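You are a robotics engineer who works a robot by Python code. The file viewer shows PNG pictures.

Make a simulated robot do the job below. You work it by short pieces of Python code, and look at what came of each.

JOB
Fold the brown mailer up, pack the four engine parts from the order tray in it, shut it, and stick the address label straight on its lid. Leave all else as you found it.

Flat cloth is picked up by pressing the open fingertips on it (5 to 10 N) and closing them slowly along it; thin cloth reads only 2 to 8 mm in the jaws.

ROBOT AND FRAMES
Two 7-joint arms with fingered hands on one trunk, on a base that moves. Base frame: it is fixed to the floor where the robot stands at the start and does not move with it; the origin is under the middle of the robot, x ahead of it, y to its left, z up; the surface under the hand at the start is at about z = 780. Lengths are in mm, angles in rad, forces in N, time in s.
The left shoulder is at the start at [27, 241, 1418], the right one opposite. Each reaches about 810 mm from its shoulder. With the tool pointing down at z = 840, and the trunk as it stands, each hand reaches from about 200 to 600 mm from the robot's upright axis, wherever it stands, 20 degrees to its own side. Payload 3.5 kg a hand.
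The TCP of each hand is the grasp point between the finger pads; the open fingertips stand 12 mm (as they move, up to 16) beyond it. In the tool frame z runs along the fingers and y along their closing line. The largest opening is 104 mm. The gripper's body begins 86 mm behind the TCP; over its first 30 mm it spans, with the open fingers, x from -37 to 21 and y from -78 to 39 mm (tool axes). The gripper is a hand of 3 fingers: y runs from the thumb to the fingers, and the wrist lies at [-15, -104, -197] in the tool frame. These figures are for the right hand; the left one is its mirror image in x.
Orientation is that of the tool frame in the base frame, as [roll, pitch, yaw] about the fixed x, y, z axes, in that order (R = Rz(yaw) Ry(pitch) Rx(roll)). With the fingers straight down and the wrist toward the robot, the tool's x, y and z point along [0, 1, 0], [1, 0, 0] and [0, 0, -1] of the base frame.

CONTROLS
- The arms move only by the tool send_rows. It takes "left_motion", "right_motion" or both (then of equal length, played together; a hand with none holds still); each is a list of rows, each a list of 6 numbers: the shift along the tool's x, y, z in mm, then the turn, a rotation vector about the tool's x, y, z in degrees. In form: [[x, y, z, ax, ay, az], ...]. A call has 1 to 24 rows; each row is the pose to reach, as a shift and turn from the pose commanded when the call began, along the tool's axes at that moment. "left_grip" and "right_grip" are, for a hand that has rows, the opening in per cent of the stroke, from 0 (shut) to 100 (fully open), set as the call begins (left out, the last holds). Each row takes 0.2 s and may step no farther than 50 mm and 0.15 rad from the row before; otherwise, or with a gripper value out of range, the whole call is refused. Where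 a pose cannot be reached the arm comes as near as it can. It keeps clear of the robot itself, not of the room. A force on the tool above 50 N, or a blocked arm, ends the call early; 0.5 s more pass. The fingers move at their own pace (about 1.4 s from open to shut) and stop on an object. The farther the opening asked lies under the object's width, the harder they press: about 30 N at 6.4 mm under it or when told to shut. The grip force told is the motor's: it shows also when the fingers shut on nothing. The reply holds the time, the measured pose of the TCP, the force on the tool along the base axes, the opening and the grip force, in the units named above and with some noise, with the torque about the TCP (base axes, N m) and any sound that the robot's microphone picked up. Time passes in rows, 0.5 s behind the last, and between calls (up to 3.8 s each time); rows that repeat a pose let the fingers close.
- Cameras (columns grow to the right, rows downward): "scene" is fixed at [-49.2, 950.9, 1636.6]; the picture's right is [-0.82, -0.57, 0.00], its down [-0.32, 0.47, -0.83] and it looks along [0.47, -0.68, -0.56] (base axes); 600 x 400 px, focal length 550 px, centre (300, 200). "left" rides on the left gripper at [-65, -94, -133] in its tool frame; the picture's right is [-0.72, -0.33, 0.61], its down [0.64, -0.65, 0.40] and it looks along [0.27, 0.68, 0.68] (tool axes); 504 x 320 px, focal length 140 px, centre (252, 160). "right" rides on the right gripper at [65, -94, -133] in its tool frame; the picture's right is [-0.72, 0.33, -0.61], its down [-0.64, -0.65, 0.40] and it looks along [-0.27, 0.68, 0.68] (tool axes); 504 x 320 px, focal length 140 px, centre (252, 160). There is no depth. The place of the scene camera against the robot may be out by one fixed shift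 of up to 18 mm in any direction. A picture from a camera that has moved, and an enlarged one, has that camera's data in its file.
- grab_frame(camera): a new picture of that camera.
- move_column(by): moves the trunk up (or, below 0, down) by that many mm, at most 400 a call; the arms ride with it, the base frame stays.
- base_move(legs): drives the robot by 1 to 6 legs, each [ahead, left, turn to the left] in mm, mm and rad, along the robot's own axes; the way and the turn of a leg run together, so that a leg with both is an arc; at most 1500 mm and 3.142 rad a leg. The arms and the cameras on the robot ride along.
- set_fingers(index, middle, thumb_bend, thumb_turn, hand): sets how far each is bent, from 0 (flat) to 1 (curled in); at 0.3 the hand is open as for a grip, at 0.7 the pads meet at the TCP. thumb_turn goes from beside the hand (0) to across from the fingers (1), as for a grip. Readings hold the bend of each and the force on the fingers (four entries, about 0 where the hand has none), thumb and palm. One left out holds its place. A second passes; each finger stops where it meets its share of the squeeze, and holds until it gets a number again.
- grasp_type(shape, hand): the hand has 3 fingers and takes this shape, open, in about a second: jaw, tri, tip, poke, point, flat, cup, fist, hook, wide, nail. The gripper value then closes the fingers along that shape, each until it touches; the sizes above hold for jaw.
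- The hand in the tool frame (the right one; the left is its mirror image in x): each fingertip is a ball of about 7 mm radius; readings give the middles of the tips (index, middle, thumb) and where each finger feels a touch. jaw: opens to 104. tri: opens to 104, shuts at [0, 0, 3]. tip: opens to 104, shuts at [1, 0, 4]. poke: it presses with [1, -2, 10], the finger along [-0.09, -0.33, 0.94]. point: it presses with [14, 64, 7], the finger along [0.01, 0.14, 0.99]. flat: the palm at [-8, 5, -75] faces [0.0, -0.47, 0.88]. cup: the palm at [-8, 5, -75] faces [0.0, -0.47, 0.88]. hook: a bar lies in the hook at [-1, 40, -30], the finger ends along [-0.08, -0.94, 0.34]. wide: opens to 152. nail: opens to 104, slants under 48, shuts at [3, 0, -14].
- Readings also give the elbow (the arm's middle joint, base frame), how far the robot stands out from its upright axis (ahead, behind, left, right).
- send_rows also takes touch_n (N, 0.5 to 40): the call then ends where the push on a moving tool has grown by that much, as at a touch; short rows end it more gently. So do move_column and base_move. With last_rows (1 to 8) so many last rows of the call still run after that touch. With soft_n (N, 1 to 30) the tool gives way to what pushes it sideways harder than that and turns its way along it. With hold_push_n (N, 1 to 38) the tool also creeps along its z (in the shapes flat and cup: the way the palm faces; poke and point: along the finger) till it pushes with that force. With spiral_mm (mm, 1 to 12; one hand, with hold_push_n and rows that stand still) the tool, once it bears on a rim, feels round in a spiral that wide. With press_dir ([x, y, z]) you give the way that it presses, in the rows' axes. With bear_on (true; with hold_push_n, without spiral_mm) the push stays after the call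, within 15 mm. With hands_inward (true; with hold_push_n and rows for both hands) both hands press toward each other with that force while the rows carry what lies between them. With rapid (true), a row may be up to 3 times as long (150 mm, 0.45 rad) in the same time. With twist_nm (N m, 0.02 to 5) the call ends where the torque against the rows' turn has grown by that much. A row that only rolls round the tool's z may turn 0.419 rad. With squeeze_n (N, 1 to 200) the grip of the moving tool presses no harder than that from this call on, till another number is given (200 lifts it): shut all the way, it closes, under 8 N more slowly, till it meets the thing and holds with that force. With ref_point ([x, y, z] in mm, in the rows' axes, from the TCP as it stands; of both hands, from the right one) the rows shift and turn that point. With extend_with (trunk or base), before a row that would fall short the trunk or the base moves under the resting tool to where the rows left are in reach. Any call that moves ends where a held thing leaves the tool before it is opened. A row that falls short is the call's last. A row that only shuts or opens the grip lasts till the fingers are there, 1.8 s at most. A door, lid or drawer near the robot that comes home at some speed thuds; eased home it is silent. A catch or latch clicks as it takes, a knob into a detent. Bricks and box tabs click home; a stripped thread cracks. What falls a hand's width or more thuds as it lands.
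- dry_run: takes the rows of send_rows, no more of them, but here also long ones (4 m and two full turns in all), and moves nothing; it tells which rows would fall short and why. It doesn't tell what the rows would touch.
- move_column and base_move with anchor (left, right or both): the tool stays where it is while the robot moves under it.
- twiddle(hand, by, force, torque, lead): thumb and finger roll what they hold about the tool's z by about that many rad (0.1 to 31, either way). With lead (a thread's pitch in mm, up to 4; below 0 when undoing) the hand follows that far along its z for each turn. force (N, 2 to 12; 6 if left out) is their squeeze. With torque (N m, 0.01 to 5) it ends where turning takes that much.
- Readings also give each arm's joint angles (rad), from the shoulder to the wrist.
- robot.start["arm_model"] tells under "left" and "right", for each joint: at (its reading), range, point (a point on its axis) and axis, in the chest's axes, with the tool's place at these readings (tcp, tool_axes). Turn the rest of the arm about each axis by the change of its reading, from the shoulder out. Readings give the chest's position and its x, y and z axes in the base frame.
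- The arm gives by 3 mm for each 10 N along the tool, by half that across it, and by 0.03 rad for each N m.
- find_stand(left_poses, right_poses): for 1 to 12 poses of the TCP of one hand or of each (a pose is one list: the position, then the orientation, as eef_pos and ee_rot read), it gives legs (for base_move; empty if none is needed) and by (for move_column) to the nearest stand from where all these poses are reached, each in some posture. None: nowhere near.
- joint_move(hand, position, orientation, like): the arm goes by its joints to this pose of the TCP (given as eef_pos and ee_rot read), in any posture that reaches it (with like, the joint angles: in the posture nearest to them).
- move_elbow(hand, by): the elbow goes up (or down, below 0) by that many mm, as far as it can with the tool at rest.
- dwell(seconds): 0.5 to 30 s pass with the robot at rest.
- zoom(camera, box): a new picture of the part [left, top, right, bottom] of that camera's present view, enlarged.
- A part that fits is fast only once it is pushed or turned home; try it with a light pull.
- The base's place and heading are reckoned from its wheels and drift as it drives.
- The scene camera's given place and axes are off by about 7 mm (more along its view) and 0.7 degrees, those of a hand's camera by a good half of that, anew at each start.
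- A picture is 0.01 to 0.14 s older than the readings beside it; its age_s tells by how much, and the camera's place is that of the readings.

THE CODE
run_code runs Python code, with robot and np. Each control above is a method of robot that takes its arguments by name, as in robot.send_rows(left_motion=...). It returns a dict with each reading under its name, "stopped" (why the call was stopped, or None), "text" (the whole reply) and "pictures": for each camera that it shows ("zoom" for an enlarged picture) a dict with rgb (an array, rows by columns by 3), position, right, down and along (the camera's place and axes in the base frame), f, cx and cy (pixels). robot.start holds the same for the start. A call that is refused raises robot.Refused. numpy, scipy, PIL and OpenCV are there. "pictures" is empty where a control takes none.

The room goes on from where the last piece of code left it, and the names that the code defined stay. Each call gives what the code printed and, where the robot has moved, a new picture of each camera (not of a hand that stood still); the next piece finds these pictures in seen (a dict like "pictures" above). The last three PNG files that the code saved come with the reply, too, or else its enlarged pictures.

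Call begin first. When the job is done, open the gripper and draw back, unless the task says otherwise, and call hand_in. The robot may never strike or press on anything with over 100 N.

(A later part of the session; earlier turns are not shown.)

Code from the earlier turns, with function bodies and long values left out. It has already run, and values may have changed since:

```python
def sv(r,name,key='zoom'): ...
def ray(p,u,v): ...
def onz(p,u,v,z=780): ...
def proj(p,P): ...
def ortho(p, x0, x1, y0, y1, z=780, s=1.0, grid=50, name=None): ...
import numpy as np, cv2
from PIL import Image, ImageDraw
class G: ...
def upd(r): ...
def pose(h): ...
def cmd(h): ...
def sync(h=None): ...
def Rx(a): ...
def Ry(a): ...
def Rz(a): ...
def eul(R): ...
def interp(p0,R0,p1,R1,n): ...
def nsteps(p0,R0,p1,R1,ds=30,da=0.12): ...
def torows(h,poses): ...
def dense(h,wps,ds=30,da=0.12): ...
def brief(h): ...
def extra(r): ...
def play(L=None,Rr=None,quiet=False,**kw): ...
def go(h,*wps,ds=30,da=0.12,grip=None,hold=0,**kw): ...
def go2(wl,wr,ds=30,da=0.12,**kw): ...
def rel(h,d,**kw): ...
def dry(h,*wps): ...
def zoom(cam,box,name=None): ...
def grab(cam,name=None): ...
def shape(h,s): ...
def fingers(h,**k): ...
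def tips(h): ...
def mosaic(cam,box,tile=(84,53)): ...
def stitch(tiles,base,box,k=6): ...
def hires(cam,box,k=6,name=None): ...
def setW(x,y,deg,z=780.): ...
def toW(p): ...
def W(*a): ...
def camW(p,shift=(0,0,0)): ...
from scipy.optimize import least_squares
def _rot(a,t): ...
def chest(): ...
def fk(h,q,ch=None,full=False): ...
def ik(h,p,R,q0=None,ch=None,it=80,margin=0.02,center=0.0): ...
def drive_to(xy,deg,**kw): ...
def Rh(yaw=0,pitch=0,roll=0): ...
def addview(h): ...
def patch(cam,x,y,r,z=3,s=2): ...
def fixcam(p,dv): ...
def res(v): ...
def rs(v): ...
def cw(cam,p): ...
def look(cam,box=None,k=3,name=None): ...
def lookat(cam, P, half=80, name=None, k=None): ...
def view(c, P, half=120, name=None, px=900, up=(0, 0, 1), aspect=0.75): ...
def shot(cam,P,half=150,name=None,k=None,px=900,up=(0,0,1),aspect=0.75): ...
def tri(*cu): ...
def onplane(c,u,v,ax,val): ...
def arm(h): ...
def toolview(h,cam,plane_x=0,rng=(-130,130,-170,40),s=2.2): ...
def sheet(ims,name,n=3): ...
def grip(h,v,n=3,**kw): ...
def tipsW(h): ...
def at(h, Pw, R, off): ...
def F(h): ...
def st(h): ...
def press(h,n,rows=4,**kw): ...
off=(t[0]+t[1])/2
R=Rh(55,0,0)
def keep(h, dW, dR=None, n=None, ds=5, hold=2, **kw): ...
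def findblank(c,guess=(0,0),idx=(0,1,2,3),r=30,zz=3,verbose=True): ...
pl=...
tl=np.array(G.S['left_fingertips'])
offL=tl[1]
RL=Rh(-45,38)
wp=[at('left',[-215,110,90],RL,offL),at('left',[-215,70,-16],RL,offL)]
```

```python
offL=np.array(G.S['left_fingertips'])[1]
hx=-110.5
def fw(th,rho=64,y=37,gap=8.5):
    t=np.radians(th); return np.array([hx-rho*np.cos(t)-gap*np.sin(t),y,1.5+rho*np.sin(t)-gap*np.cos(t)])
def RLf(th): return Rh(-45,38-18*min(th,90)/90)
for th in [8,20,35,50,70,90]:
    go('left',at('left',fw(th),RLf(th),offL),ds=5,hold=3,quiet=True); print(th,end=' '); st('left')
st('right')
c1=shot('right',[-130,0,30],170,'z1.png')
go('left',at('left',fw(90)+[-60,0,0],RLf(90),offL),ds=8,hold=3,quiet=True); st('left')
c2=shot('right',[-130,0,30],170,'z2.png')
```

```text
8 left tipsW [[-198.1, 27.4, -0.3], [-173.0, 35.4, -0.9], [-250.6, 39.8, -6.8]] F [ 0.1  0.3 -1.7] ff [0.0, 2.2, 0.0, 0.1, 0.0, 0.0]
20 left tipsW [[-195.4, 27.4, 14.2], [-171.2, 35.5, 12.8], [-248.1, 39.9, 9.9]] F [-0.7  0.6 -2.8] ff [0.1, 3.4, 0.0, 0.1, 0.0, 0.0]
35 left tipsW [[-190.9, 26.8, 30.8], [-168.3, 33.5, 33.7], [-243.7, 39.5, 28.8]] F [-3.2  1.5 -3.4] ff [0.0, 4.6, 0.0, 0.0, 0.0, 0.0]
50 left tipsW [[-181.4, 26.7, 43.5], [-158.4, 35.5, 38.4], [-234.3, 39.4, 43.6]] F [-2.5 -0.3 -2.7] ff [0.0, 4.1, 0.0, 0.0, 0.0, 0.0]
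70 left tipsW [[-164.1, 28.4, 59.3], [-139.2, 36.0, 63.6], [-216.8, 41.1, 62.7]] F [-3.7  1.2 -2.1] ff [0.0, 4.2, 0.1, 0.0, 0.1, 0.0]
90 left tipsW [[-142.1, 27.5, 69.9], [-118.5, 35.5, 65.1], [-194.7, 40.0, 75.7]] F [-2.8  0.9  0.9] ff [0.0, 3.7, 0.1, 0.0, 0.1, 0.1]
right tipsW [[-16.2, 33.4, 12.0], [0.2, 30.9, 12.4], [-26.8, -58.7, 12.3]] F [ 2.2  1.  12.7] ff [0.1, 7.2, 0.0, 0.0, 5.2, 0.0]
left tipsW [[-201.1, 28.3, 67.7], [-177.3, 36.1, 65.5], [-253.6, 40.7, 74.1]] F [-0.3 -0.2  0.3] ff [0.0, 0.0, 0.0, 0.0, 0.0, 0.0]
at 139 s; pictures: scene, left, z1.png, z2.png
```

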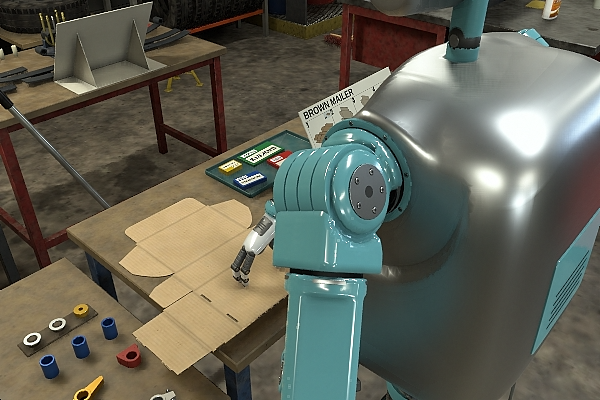

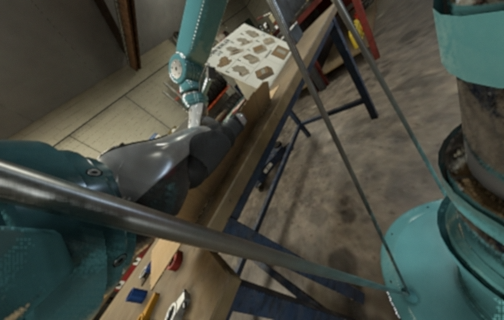

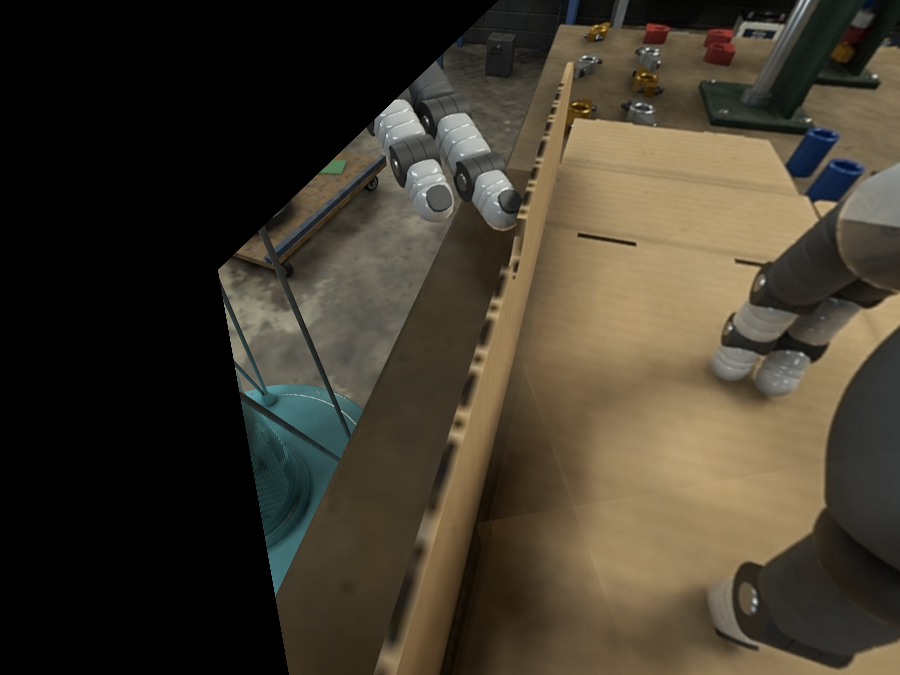

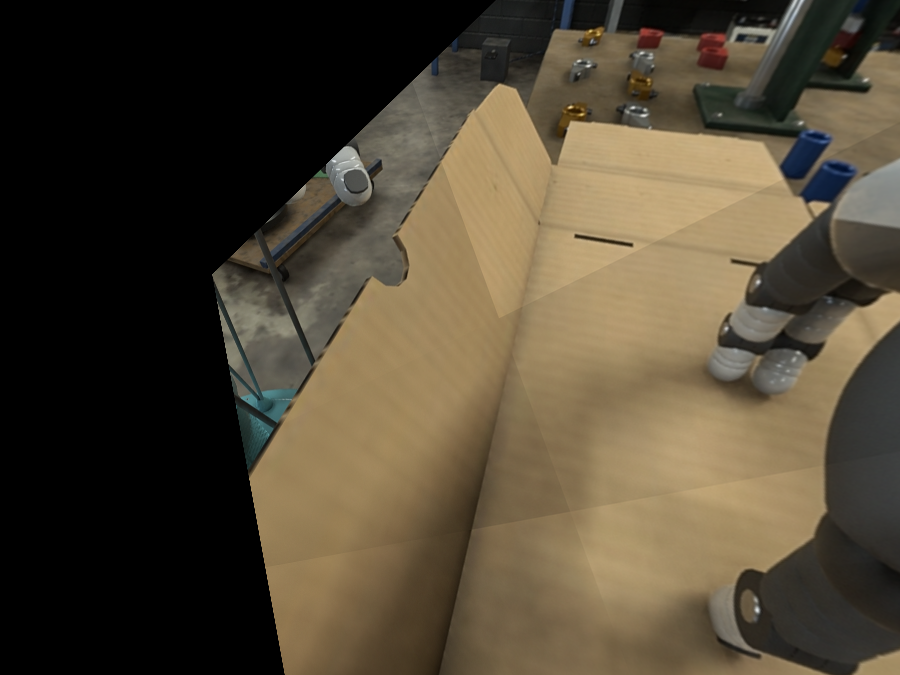

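```python
lib8=r'''
BX=dict(x=-29.,y=0.,yaw=0.,front=0,back=0,fl=0,fr=0,bl=0,br=0,oL=0,oR=0,sL=0,sR=0,iL=0,iR=0,lid=0,wL=0,wR=0,tuck=0)
# name: parent, hinge point, outward direction (flat blank), outline
def _mir(P): return [(x,-y) for x,y in P]
_ear=[(84,121.6),(84.5,195),(88,199.3),(141.5,199.3),(153.5,174),(157,121.6)]
_wing=[(162,114.3),(165,130),(175,146),(195,164),(229,182.6),(287,182.6),(311,114.3)]
PAN={'base':(None,None,None,[(-81.4,-125),(81.4,-125),(81.4,125),(-81.4,125)]),
'front':('base',(-81.4,0),(-1,0),[(-81.4,-122.5),(-158.7,-122.5),(-158.7,-10.5),(-148,0),(-158.7,10.5),(-158.7,122.5),(-81.4,122.5)]),
'back':('base',(81.4,0),(1,0),[(81.4,-122.5),(160,-122.5),(160,122.5),(81.4,122.5)]),
'bl':('back',(0,121.6),(0,1),_ear),'br':('back',(0,-121.6),(0,-1),_mir(_ear)),
'fl':('front',(0,121.6),(0,1),[(-x,y) for x,y in _ear]),'fr':('front',(0,-121.6),(0,-1),[(-x,-y) for x,y in _ear]),
'lid':('back',(160,0),(1,0),[(160,-114.3),(318.3,-114.3),(318.3,114.3),(160,114.3)]),
'wL':('lid',(0,114.3),(0,1),_wing),'wR':('lid',(0,-114.3),(0,-1),_mir(_wing)),
'tuck':('lid',(318.3,0),(1,0),[(318.3,-109.5),(372,-109.5),(385,-103),(390,-88),(390,88),(385,103),(372,109.5),(318.3,109.5)])}
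for _s,_g in(('L',1),('R',-1)):
    PAN['o'+_s]=('base',(0,125*_g),(0,_g),[(-82.3,125*_g),(82.3,125*_g),(82.3,203.3*_g),(-82.3,203.3*_g)])
    PAN['s'+_s]=('o'+_s,(0,203.3*_g),(0,_g),[(-79,203.3*_g),(79,203.3*_g),(79,209.7*_g),(-79,209.7*_g)])
    PAN['i'+_s]=('s'+_s,(0,209.7*_g),(0,_g),[(x,y*_g) for x,y in[(-79,209.7),(79,209.7),(75.7,285.5),(59,285.5),(57,288.5),(29,288.5),(27,285.5),(-27,285.5),(-29,288.5),(-57,288.5),(-59,285.5),(-75.7,285.5)]])
def ptf(n,B=None):
    B=B or BX
    if n=='base': return Rz(B['yaw']),np.array([B['x'],B['y'],1.6])
    par,hp,d,_=PAN[n]; R,t=ptf(par,B)
    hp=np.array([*hp,0.]); ax=np.cross([*d,0],[0,0,1.]); Ri=_rot(ax,np.radians(B[n]))
    return R@Ri,t+R@(hp-Ri@hp)
def pp(n,x,y,z=0,B=None,**k):
    B=dict(B or BX,**k); R,t=ptf(n,B); return R@np.array([x,y,z],float)+t
def wire(c,name=None,B=None,only=None,tipsof=()):
    I=Image.fromarray(c['rgb']); D=ImageDraw.Draw(I,'RGBA')
    def line(P,col):
        Q=np.concatenate([np.linspace(a,b,12) for a,b in zip(P[:-1],P[1:])]); ok=(Q-c['position'])@c['along']>15; uv=proj(c,Q)
        for i in range(len(Q)-1):
            if ok[i] and ok[i+1]: D.line([tuple(uv[i]),tuple(uv[i+1])],fill=col)
    for n,v in PAN.items():
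        if only and n not in only: continue
        P=[pp(n,x,y,1.5 if n=='base' else 0,B) for x,y in v[3]]; line(P+P[:1],(0,255,255,170))
    for x in(-43,43):
        for y in(-118.6,118.6):
            P=[pp('base',x+a,y+b,1.6,B) for a,b in[(-16.5,-2.2),(16.5,-2.2),(16.5,2.2),(-16.5,2.2),(-16.5,-2.2)]]; line(P,(255,0,255,170))
    if name: I.save(name)
    return I
def fit(params,obs,show=True):
    # obs: (cam,u,v,panel,x,y[,z])
    def f(v):
        B=dict(BX,**dict(zip(params,v))); o=[]
        for c,u,w,n,*xy in obs:
            P=pp(n,*xy,B=B); d=(P-c['position'])@c['along']; o+=list((proj(c,P)-[u,w])*d/c['f'])
        return o
    s=least_squares(f,[float(BX[k]) for k in params]); BX.update(zip(params,map(float,s.x)))
    if show: print({k:round(BX[k],1) for k in params},'resid mm',np.round(s.fun,1))
'''
open('lib8.py','w').write(lib8); exec(lib8)
fit(['front'],[(c2,396,236,'front',-158.7,10.5),(c2,371,279,'front',-158.7,-10.5),(c2,472,111,'front',-158.7,122.5)])
wire(c2,'z1.png');
```

```text
{'front': 56.5} resid mm [-1.4 -1.7 -1.2 -2.4 -1.2 -3.2]
at 139 s; pictures: z1.png
```

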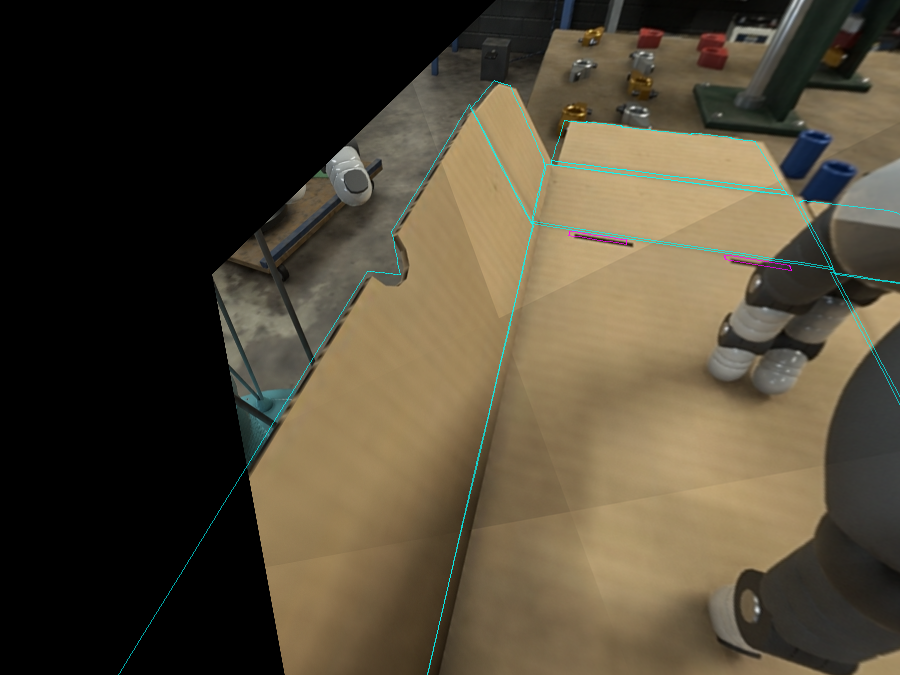

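```python
BX['x']=-27; hx=BX['x']-81.4
def RLf(th): return Rh(-45,38-18*min(th,130)/90)
go('left',at('left',fw(55,62),RLf(55),offL),ds=8,quiet=True)
for ths in [[70,85,100],[110,122]]:
    go('left',*[at('left',fw(th,62),RLf(th),offL) for th in ths],ds=5,hold=4,quiet=True); print(ths,end=' '); st('left')
c1=shot('right',[-130,0,30],170); BX['front']=122; wire(c1,'z1.png',only=['base','front','fl'])
go('left',*[at('left',fw(th,62),RLf(th),offL) for th in [110,95,80,65]],ds=8,hold=3,quiet=True); st('left')
c2=shot('right',[-130,0,30],170); BX['front']=90; wire(c2,'z2.png',only=['base','front','fl']);
```

```text
[70, 85, 100] left tipsW [[-132.4, 28.4, 67.1], [-108.5, 36.3, 65.1], [-184.8, 40.8, 74.6]] F [-3.6 -1.1 -0.3] ff [0.1, 2.5, 0.0, 0.1, 0.0, 0.0]
[110, 122] left tipsW [[-108.4, 28.9, 63.3], [-83.5, 36.2, 62.4], [-160.4, 40.6, 74.0]] F [-3.2  0.9  1.5] ff [0.1, 3.4, 0.1, 0.0, 0.0, 0.0]
left tipsW [[-164.9, 29.2, 56.7], [-141.6, 37.6, 55.7], [-217.8, 41.6, 59.1]] F [-0.2 -0.2  0.3] ff [0.0, 0.0, 0.1, 0.1, 0.0, 0.0]
at 150 s; pictures: scene, left, z1.png, z2.png
```

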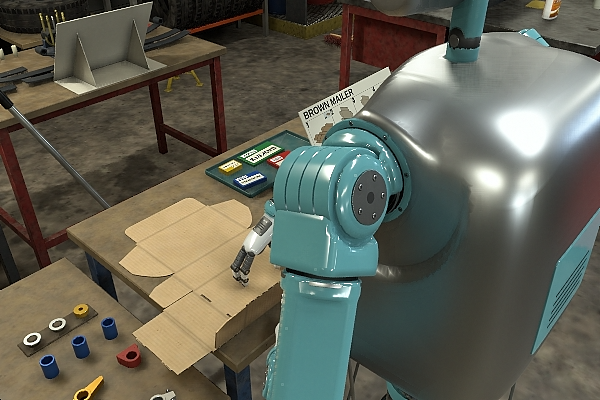

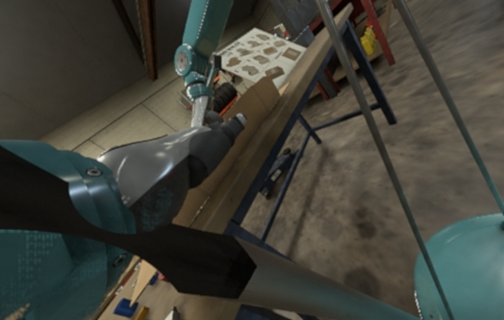

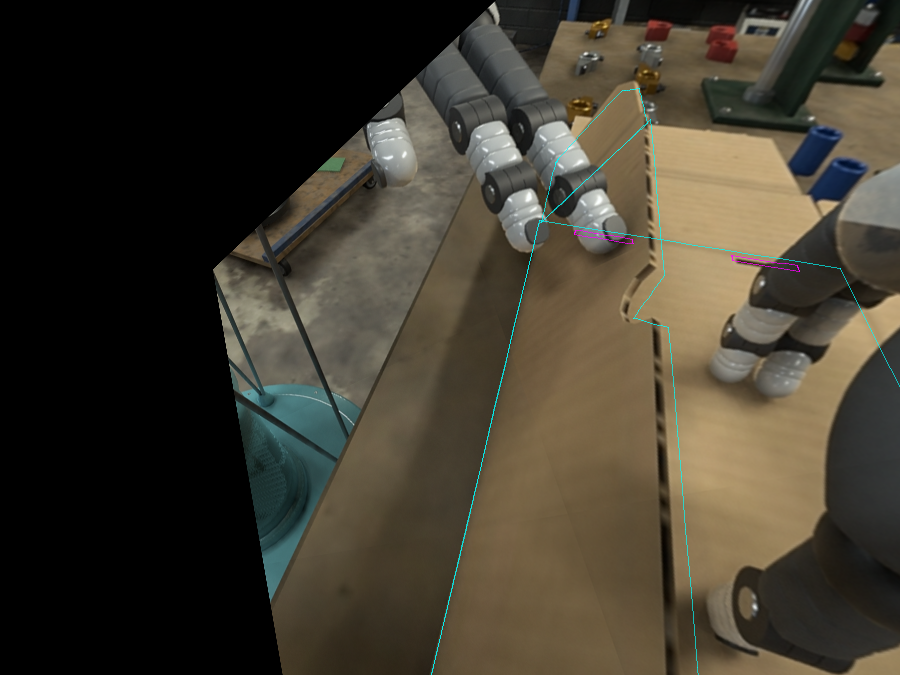

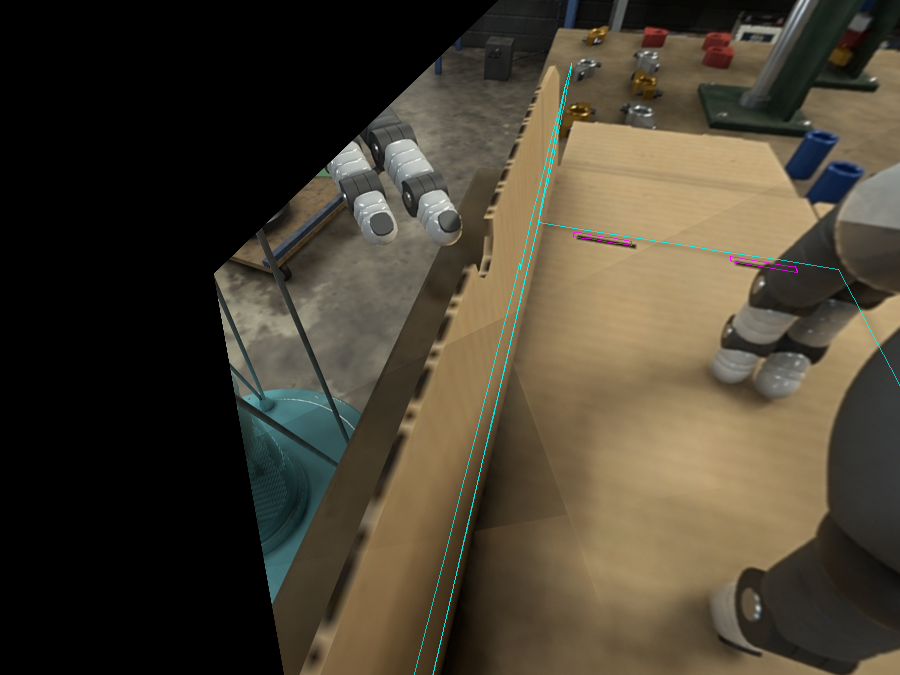

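```python
fit(['front','x','y'],[(c2,489,214,'front',-158.7,10.5),(c2,471,266,'front',-158.7,-10.5),(c2,578,237,'base',-59.5,118.6,1.6),(c2,636,246,'base',-26.5,118.6,1.6),(c2,735,263,'base',26.5,118.6,1.6)])
def camrad(h,p=None,R=None):
    if p is None: p,R=pose(h)
    c=p+R@np.array([-65 if h=='left' else 65,-94,-133]); w=p+R@np.array([15 if h=='left' else -15,-104,-197]); b=np.array(G.S['robot x, y, heading'][:2])
    return round(np.linalg.norm(c[:2]-b)),round(np.linalg.norm(w[:2]-b))
print(camrad('left'),toW(seen['left']['position']))
hx=BX['x']-81.4
def RLf(th): return Rh(-68,30-18*min(th,130)/90)
print([camrad('left',*at('left',fw(th,62),RLf(th),offL)) for th in (65,90,130)])
go('left',at('left',fw(68,62),RLf(68),offL),ds=8,quiet=True)
go('left',*[at('left',fw(th,62),RLf(th),offL) for th in [85,100,112,124,134]],ds=5,hold=4,quiet=True); st('left')
c1=shot('right',[-130,0,30],170); BX['front']=134; wire(c1,'z1.png',only=['base','front','fl'])
go('left',*[at('left',fw(th,62),RLf(th),offL) for th in [120,105,90,70]],ds=8,hold=3,quiet=True); st('left')
c2=shot('right',[-130,0,30],170); BX['front']=90; wire(c2,'z2.png',only=['base','front','fl']);
```

```text
{'front': 79.2, 'x': -24.8, 'y': -1.9} resid mm [-0.2  1.5  0.2 -0.6 -0.3 -0.2 -0.1 -0.   0.4 -0.6]
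(166, 250) [-357.3  146.    74. ]
[(260, 345), (276, 359), (304, 385)]
left tipsW [[-96.1, 37.9, 57.1], [-70.8, 35.8, 53.2], [-138.1, 67.0, 75.6]] F [-3.4  0.7 -0.7] ff [0.0, 4.2, 0.0, 0.0, 0.0, 0.0]
left tipsW [[-158.9, 38.8, 60.1], [-134.5, 36.9, 57.1], [-202.5, 69.9, 69.6]] F [ 0.2 -0.2 -0.3] ff [0.0, 0.1, 0.0, 0.1, 0.0, 0.0]
at 159 s; pictures: scene, left, z1.png, z2.png
```

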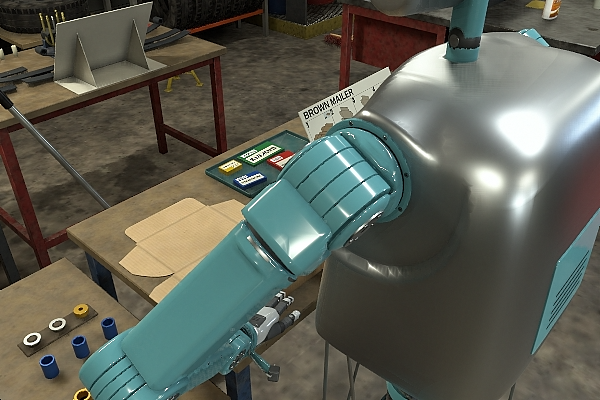

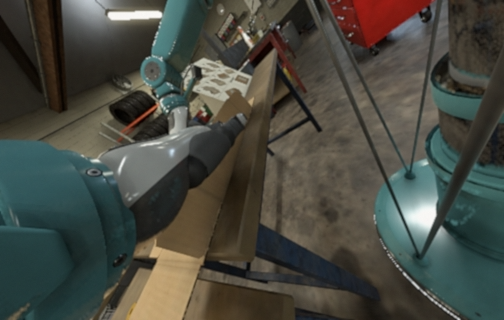

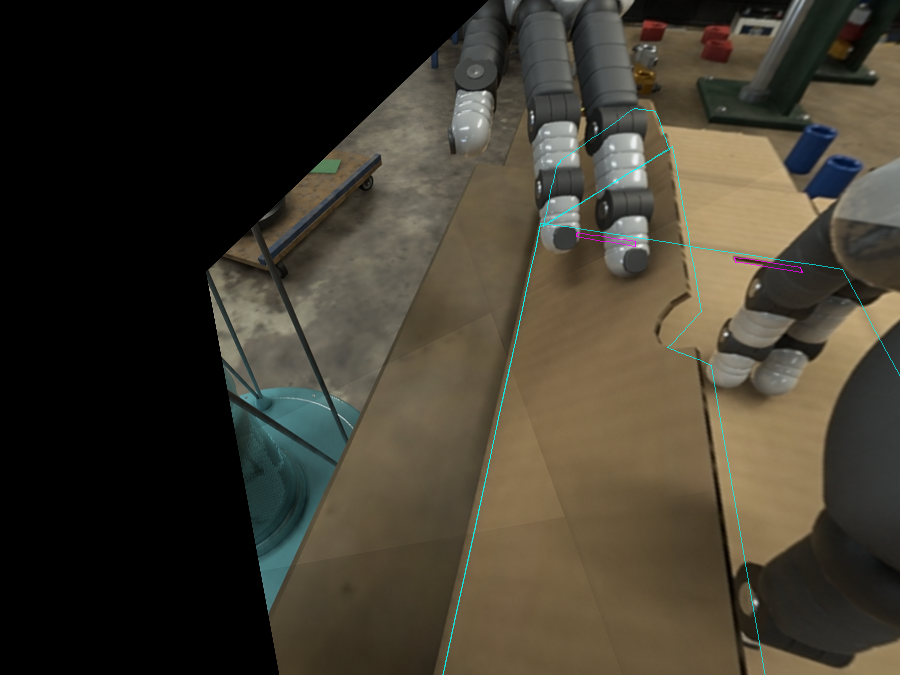

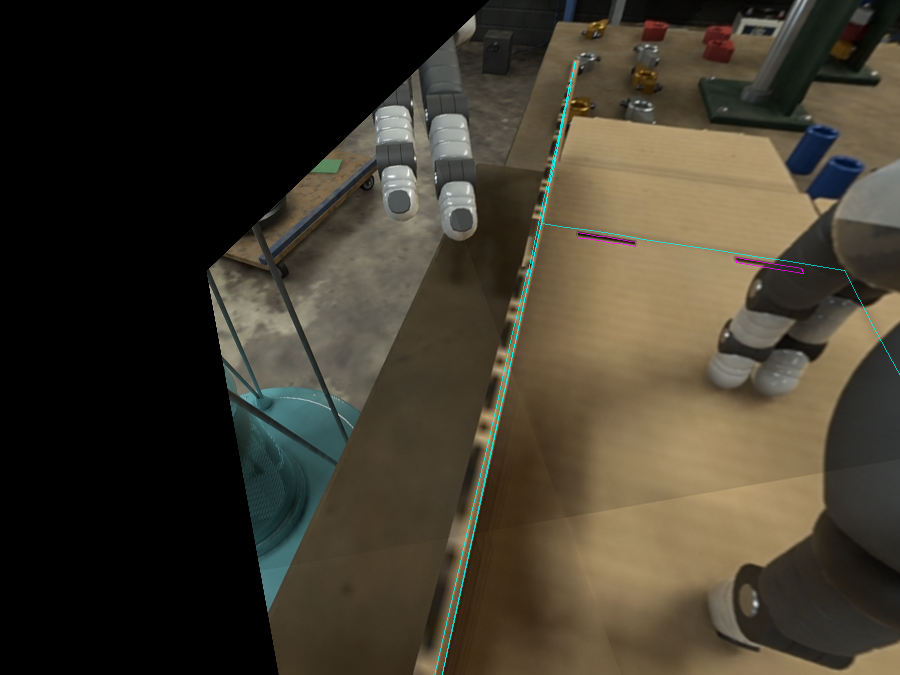

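```python
go('left',at('left',[-170,120,130],Rh(-60,10),offL),quiet=True)
sync(); rel('right',[0,0,110],ds=15,quiet=True); st('right')
def chest_at(zc,base=None,deg=None):
    x,y,hd=G.S['robot x, y, heading']
    if base is not None: x,y=W(base[0],base[1],0)[:2]; hd=np.radians(deg)+np.arctan2(G.WR[1,0],G.WR[0,0])
    zs=[1100,1248,1328,1417,1660]; fw_=np.interp(zc,zs,[70,36,22,10,0]); pt=np.interp(zc,zs,[0.21,0.0957,0.051,0.02,0])
    Rb=Rz(np.degrees(hd)); return np.array([x,y,zc])+Rb@[fw_,0,0],Rb@Ry(np.degrees(pt))
def chk(h,poses,ch=None,q0=None,show=True):
    q=q0; out=[]
    for p,R in poses:
        q,e,a=ik(h,p,R,q,ch,center=0.05); out.append((round(e),round(a,2)))
    if show: print(out)
    return q
offI=np.array([-11.5,93,-21])
def lidpt(th,rho=155,yb=145,ox=-115,oy=60,gap=9):
    t=np.radians(th); return np.array([ox+81.4+rho*np.cos(t)+gap*np.sin(t),oy+yb,1.6+rho*np.sin(t)-gap*np.cos(t)])
for zc in(1328,1248,1180):
  for base,deg in((None,None),((-440,60),-20)):
    for yaw in(-45,-65):
        print(zc,base,yaw,end=' ')
        chk('left',[at('left',lidpt(th),Rh(yaw,25),offI) for th in(-5,15,40,65,90,115,140)],chest_at(zc,base,deg))
```

```text
!short right 4.6 0.008
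right tipsW [[-17.5, 33.2, 115.2], [-1.0, 29.8, 115.0], [-27.0, -60.3, 116.9]] F [-0.6 -0.6 -0.7] ff [0.0, 0.1, 0.0, 0.1, 0.0, 0.0]
1328 None -45 [(57, np.float64(0.04)), (18, np.float64(0.01)), (0, np.float64(0.0)), (0, np.float64(0.0)), (0, np.float64(0.0)), (0, np.float64(0.0)), (0, np.float64(0.0))]
1328 None -65 [(107, np.float64(0.08)), (73, np.float64(0.05)), (19, np.float64(0.02)), (0, np.float64(0.0)), (0, np.float64(0.0)), (0, np.float64(0.0)), (0, np.float64(0.0))]
1328 (-440, 60) -45 [(0, np.float64(0.0)), (0, np.float64(0.0)), (0, np.float64(0.0)), (0, np.float64(0.0)), (0, np.float64(0.0)), (0, np.float64(0.0)), (0, np.float64(0.0))]
1328 (-440, 60) -65 [(42, np.float64(0.05)), (5, np.float64(0.01)), (0, np.float64(0.0)), (0, np.float64(0.0)), (0, np.float64(0.0)), (0, np.float64(0.0)), (0, np.float64(0.0))]
1248 None -45 [(0, np.float64(0.0)), (0, np.float64(0.0)), (0, np.float64(0.0)), (0, np.float64(0.0)), (0, np.float64(0.0)), (0, np.float64(0.0)), (0, np.float64(0.0))]
1248 None -65 [(48, np.float64(0.03)), (16, np.float64(0.01)), (17, np.float64(0.09)), (44, np.float64(0.25)), (71, np.float64(0.39)), (89, np.float64(0.48)), (91, np.float64(0.49))]
1248 (-440, 60) -45 [(0, np.float64(0.0)), (0, np.float64(0.0)), (0, np.float64(0.0)), (0, np.float64(0.0)), (0, np.float64(0.0)), (0, np.float64(0.0)), (0, np.float64(0.0))]
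1248 (-440, 60) -65 [(0, np.float64(0.0)), (0, np.float64(0.0)), (0, np.float64(0.0)), (0, np.float64(0.0)), (0, np.float64(0.0)), (0, np.float64(0.0)), (0, np.float64(0.0))]
1180 None -45 [(0, np.float64(0.0)), (0, np.float64(0.0)), (0, np.float64(0.0)), (0, np.float64(0.0)), (0, np.float64(0.0)), (0, np.float64(0.0)), (0, np.float64(0.0))]
1180 None -65 [(0, np.float64(0.0)), (0, np.float64(0.0)), (0, np.float64(0.0)), (0, np.float64(0.0)), (0, np.float64(0.0)), (0, np.float64(0.0)), (0, np.float64(0.0))]
1180 (-440, 60) -45 [(0, np.float64(0.0)), (0, np.float64(0.0)), (0, np.float64(0.0)), (0, np.float64(0.0)), (0, np.float64(0.0)), (5, np.float64(0.03)), (0, np.float64(0.0))]
1180 (-440, 60) -65 [(0, np.float64(0.0)), (0, np.float64(0.0)), (0, np.float64(0.0)), (0, np.float64(0.0)), (0, np.float64(0.0)), (0, np.float64(0.0)), (0, np.float64(0.0))]
at 162 s; pictures: scene, right, left
```

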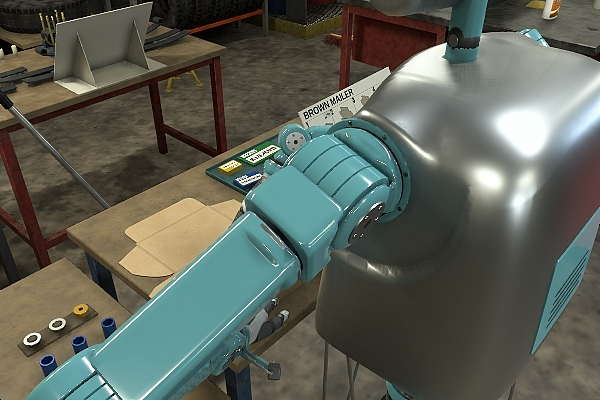

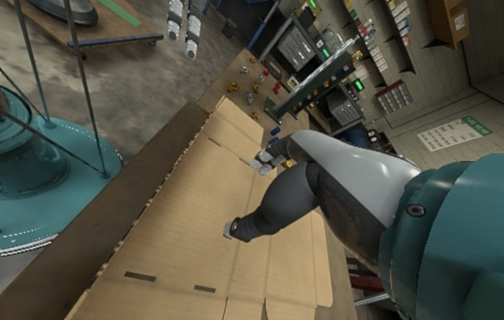

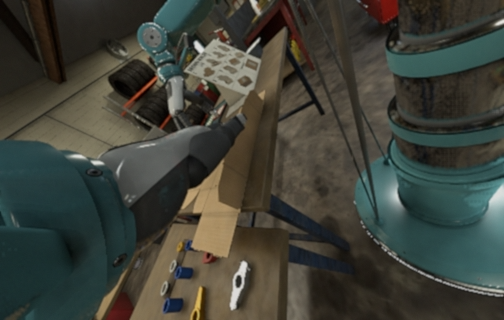

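```python
cs=cw('scene',grab('scene')); c,Rc=chest(); cW=toW(c); RcW=G.WR.T@Rc
def inchest(u,v,ax,val):
    o,d=ray(cs,u,v); o=(o-cW)@RcW; d=d@RcW; return o+d*(val-o[ax])/d[ax]
for uv in[(318,300),(317,325),(330,350),(380,375),(440,395),(500,390),(535,355)]:
    print(uv,inchest(*uv,1,130),inchest(*uv,1,170))
print(cW)
pl=look('left',[100,170,300,320],k=4,name='z1.png')
ps=look('scene',[0,250,200,400],k=4,name='z2.png')
```

```text
(318, 300) [ 136.7  130.  -293.5] [ 101.9  170.  -244.4]
(317, 325) [ 140.1  130.  -350. ] [ 105.   170.  -296.2]
(330, 350) [ 113.2  130.  -389.2] [  80.3  170.  -332.2]
(380, 375) [  15.5  130.  -374.6] [  -9.3  170.  -318.8]
(440, 395) [ -82.6  130.  -340.1] [ -99.2  170.  -287.1]
(500, 390) [-157.3  130.  -268.9] [-167.8  170.  -221.8]
(535, 355) [-184.7  130.  -186.8] [-193.   170.  -146.5]
[-445.4   19.3  549.1]
at 162 s; pictures: z1.png, z2.png
```

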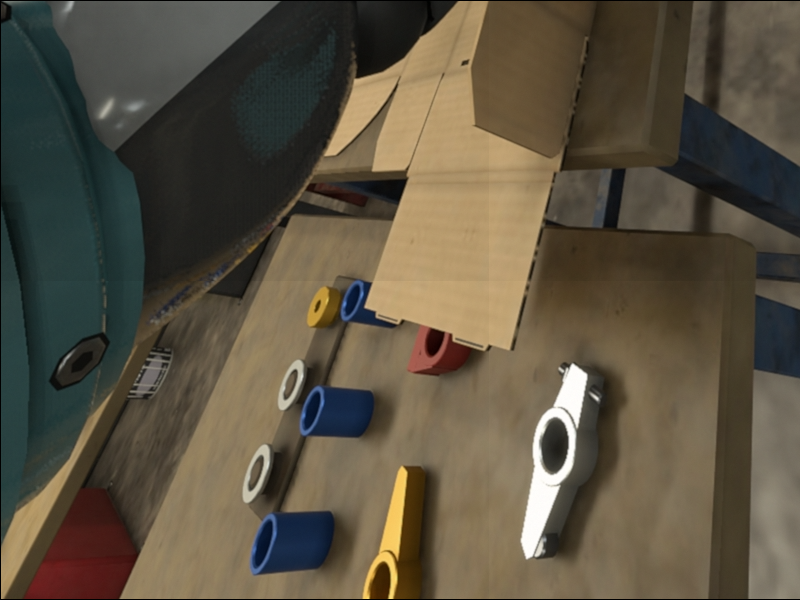

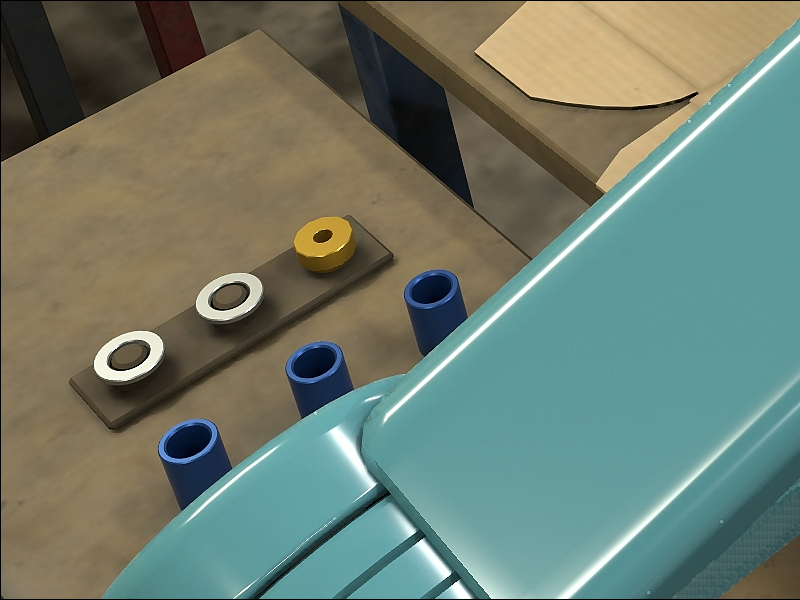

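```python
for a,b in[((315,410),(314,361)),((265,542),(188,441)),((353,301),(431,288)),((319,306),(323,236)),((292,214),(259,30))]:
    print(tri((pl,*a),(ps,*b)))
shape('left','jaw')
dry('left',(W(-106,90,130),Rh(0)),(W(-106,90,55),Rh(0)),(W(-150,150,55),Rh(0)),(W(-180,150,55),Rh(0)),(W(-196,150,55),Rh(0)))
arm('left');arm('right')
```

```text
(array([156.1, 356. , -38.1]), np.float64(1.4691061612875702))
(array([155. , 425.8, -36.7]), np.float64(0.655400976611166))
(array([154.3, 287. , -36.2]), np.float64(1.337848004399834))
(array([254.4, 298.6, -55.6]), np.float64(0.9174060472807625))
(array([478.8, 220. , -77.1]), np.float64(0.7957259075052452))
left jaw [[-6.1, 55.5, 3.6], [11.1, 62.5, 3.6], [-7.6, -53.1, 4.9]] [0.32, 0.28, 0.32, 0.91] 
every row is in reach
left fingertips at the last pose, as now bent (base frame): [[448.0, 372.0, 831.0], [458.0, 388.0, 831.0], [340.0, 384.0, 831.0]]
left q [0.36, 1.23, -1.39, 2.18, 0.16, -0.26, 0.49] elbowW [-383.4  535.   428.4] wristW [-284.5  326.7  269.7]
right q [0.72, 0.38, -0.99, 1.46, 1.13, -1.06, -0.68] elbowW [-231.5 -311.   332.4] wristW [ -26.7 -120.8  317. ]
at 163 s; pictures: scene, left
```

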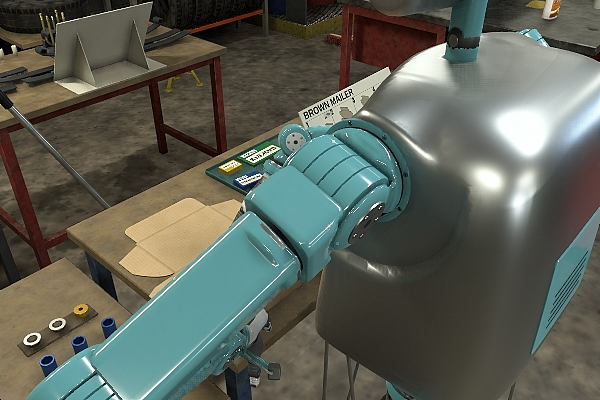

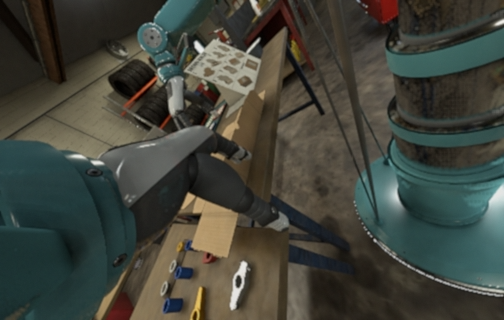

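```python
go('right',(W(-90,-170,140),Rh(30)),quiet=True)
go('left',(W(-130,130,150),Rh(-10)),(W(-107,60,130),Rh(0)),grip=50,quiet=True); arm('left')
go('left',(W(-107,60,58),Rh(0)),ds=15,quiet=True); st('left')
grip('left',0,n=6,squeeze_n=12); st('left')
c1=shot('right',[-60,20,30],220); wire(c1,'z1.png');
```

```text
!short left 3.6 0.003
left q [0.41, 0.32, -1.14, 2.02, -0.13, -1.61, 1.15] elbowW [-310.7  330.9  274.8] wristW [-212.    74.3  327.6]
left tipsW [[-71.0, 54.1, 52.2], [-72.1, 70.3, 52.1], [-137.8, 59.7, 53.2]] F [ 0.  -0.2  0.3] ff [0.1, 0.1, 0.1, 0.1, 0.0, 0.0]
  > left joints allow a turn about the tool's z of: [1.396, -0.873]
left: p=[474.4 282.8 836.5] F=[0.2 0.7 0.3] T=[-0.03, -0.02, 0.03] w=0.1 gf=12.1 ff=[9.6, 1.7, 0.0, 0.1, 11.3, 0.0] W=[-104.7   59.6   56.5]
left tipsW [[-101.5, 52.4, 52.7], [-100.8, 70.9, 53.5], [-115.1, 58.2, 53.5]] F [0.1 0.7 0.3] ff [9.6, 1.7, 0.0, 0.1, 11.3, 0.0]
at 174 s; pictures: scene, right, left, z1.png
```

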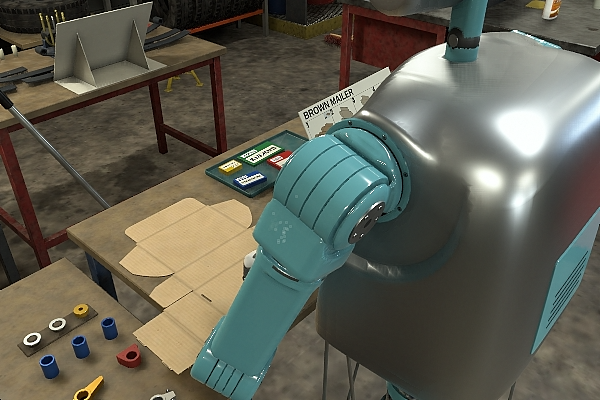

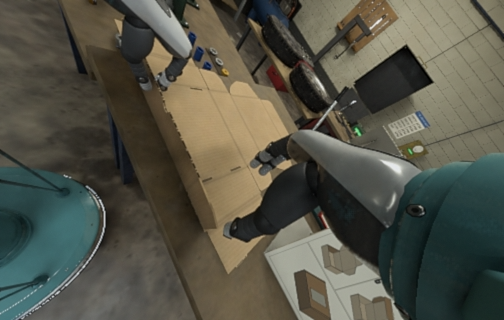

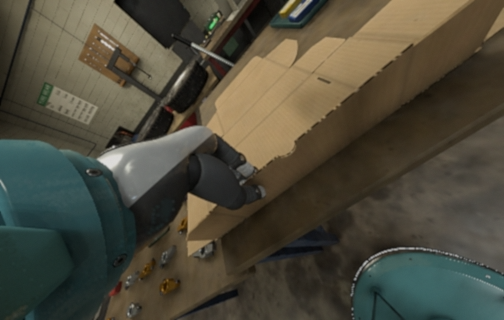

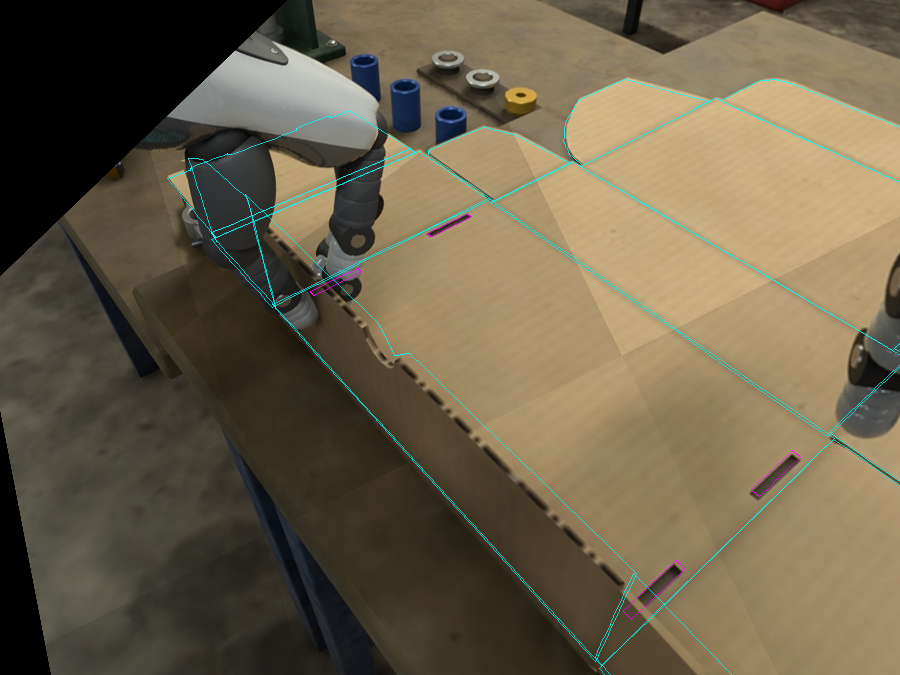

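```python
rel('left',G.WR@[-20,62,0.5],ds=6,quiet=True); rel('left',G.WR@[-52,0,0],ds=6,hold=2); st('left'); print(camrad('left'))
grip('left',45,n=4,quiet=True)
rel('left',[0,0,60],ds=15,quiet=True)
pr=look('right',[0,0,330,300],k=3)
def fitblank(c,idx=(0,1,2,3,4,5,8,9,11,12,13,14,15,16),r=20,thr=0.75):
    A=[];B=[]
    Rb=Rz(BX['yaw']); cb=dict(c); cb['position']=(c['position']-[BX['x'],BX['y'],0])@Rb
    for k in('right','down','along'): cb[k]=c[k]@Rb
    A,B=findblank(cb,(0,0),idx,r,verbose=False)
    if len(A)<2: print('too few',A,B); return
    f=lambda v:((np.c_[A,np.zeros(len(A))]@Rz(v[2]).T)[:,:2]+v[:2]-A-B).ravel()
    s=least_squares(f,[0.,0,0],loss='soft_l1'); d=Rb@[s.x[0],s.x[1],0]
    BX['x']+=d[0];BX['y']+=d[1];BX['yaw']+=s.x[2]; print('blank',round(BX['x'],1),round(BX['y'],1),round(BX['yaw'],2),'n',len(A),'med',np.median(np.abs(s.fun)).round(1))
BX.update(x=-97,y=60); fitblank(pr)
wire(view(pr,[-60,60,30],260),'z1.png');
```

```text
> left joints allow a turn about the tool's z of: [1.571, -1.222]
left: p=[410.4 355.  836.8] F=[0.  0.  0.4] T=[0.03, 0.02, -0.01] w=0.2 gf=12.3 ff=[7.6, 3.6, 0.0, 0.0, 10.9, 0.0] W=[-177.7  122.7   56.8]
left tipsW [[-175.9, 114.5, 53.2], [-173.9, 133.0, 54.0], [-187.2, 122.5, 53.2]] F [0.  0.  0.4] ff [7.6, 3.6, 0.0, 0.0, 10.9, 0.0]
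(197, 218)
blank -105.5 53.8 -4.75 n 9 med 1.0
at 182 s; pictures: scene, left, z1.png
```

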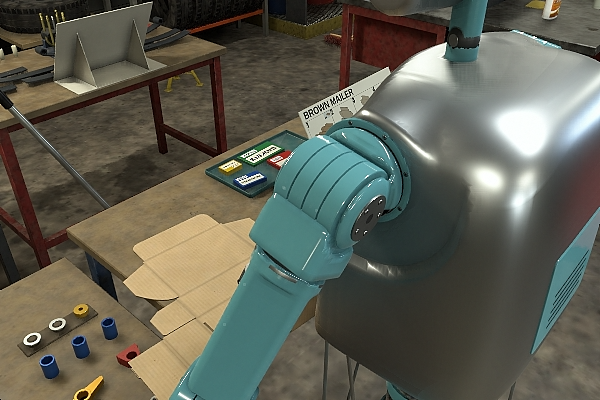

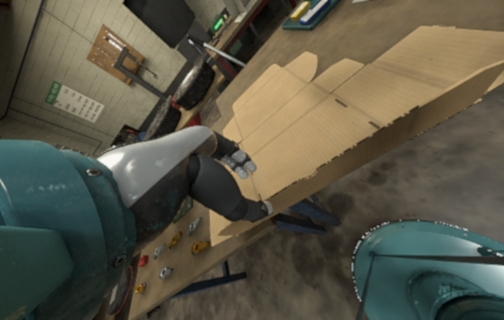

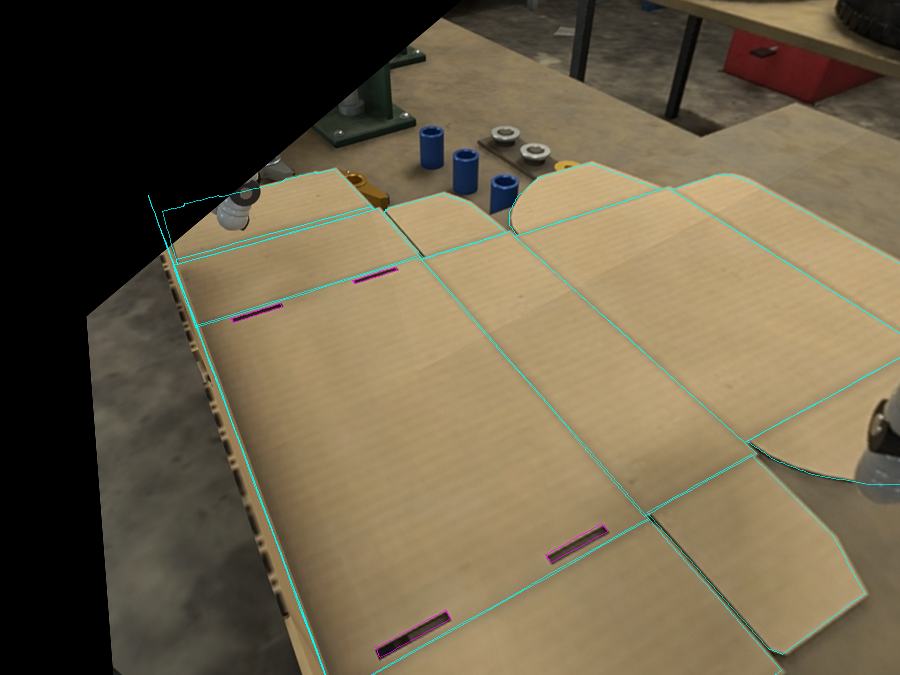

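```python
P=pp('front',-81.4-57,70,front=87); print(P)
go('left',(W(P+[0,0,60]),Rh(-4)),quiet=True); go('left',(W(P),Rh(-4)),ds=15,quiet=True)
grip('left',0,n=6,squeeze_n=25,quiet=True); st('left')
go('left',(W(P+[-4,0,0.5]),Rh(8)),da=0.025,hold=3); st('left'); print(camrad('left'))
pr=look('right',[0,0,330,300],k=3)
Rd=Rz(8); c0=np.array([BX['x'],BX['y'],0]); c1=P+[-4,0,0]+Rd@(c0-P); BX.update(x=c1[0],y=c1[1],yaw=BX['yaw']+8); fitblank(pr); fitblank(pr)
wire(view(pr,[-60,60,30],260),'z1.png');
```

```text
[-183.8  130.6   58.5]
left tipsW [[-179.6, 124.9, 53.9], [-176.6, 142.1, 54.1], [-190.3, 131.5, 55.2]] F [ 0.5 -0.1 -0.3] ff [16.9, 7.4, 0.1, 0.0, 24.1, 0.0]
  > left joints allow a turn about the tool's z of: [1.745, -1.047]
left: p=[399.6 363.2 841.3] F=[-0.5 -0.5  0.2] T=[0.03, -0.02, -0.1] w=0.1 gf=25.0 ff=[13.9, 10.5, 0.0, 0.0, 24.5, 0.0] W=[-189.4  129.4   61.3]
left tipsW [[-185.8, 123.1, 57.9], [-184.1, 141.2, 56.4], [-196.7, 128.2, 59.3]] F [-0.4 -0.6  0.2] ff [13.9, 10.5, 0.0, 0.0, 24.5, 0.0]
(194, 203)
blank -109.0 56.0 0.04 n 8 med 1.3
blank -110.9 56.3 -0.94 n 11 med 0.5
at 189 s; pictures: scene, left, z1.png
```

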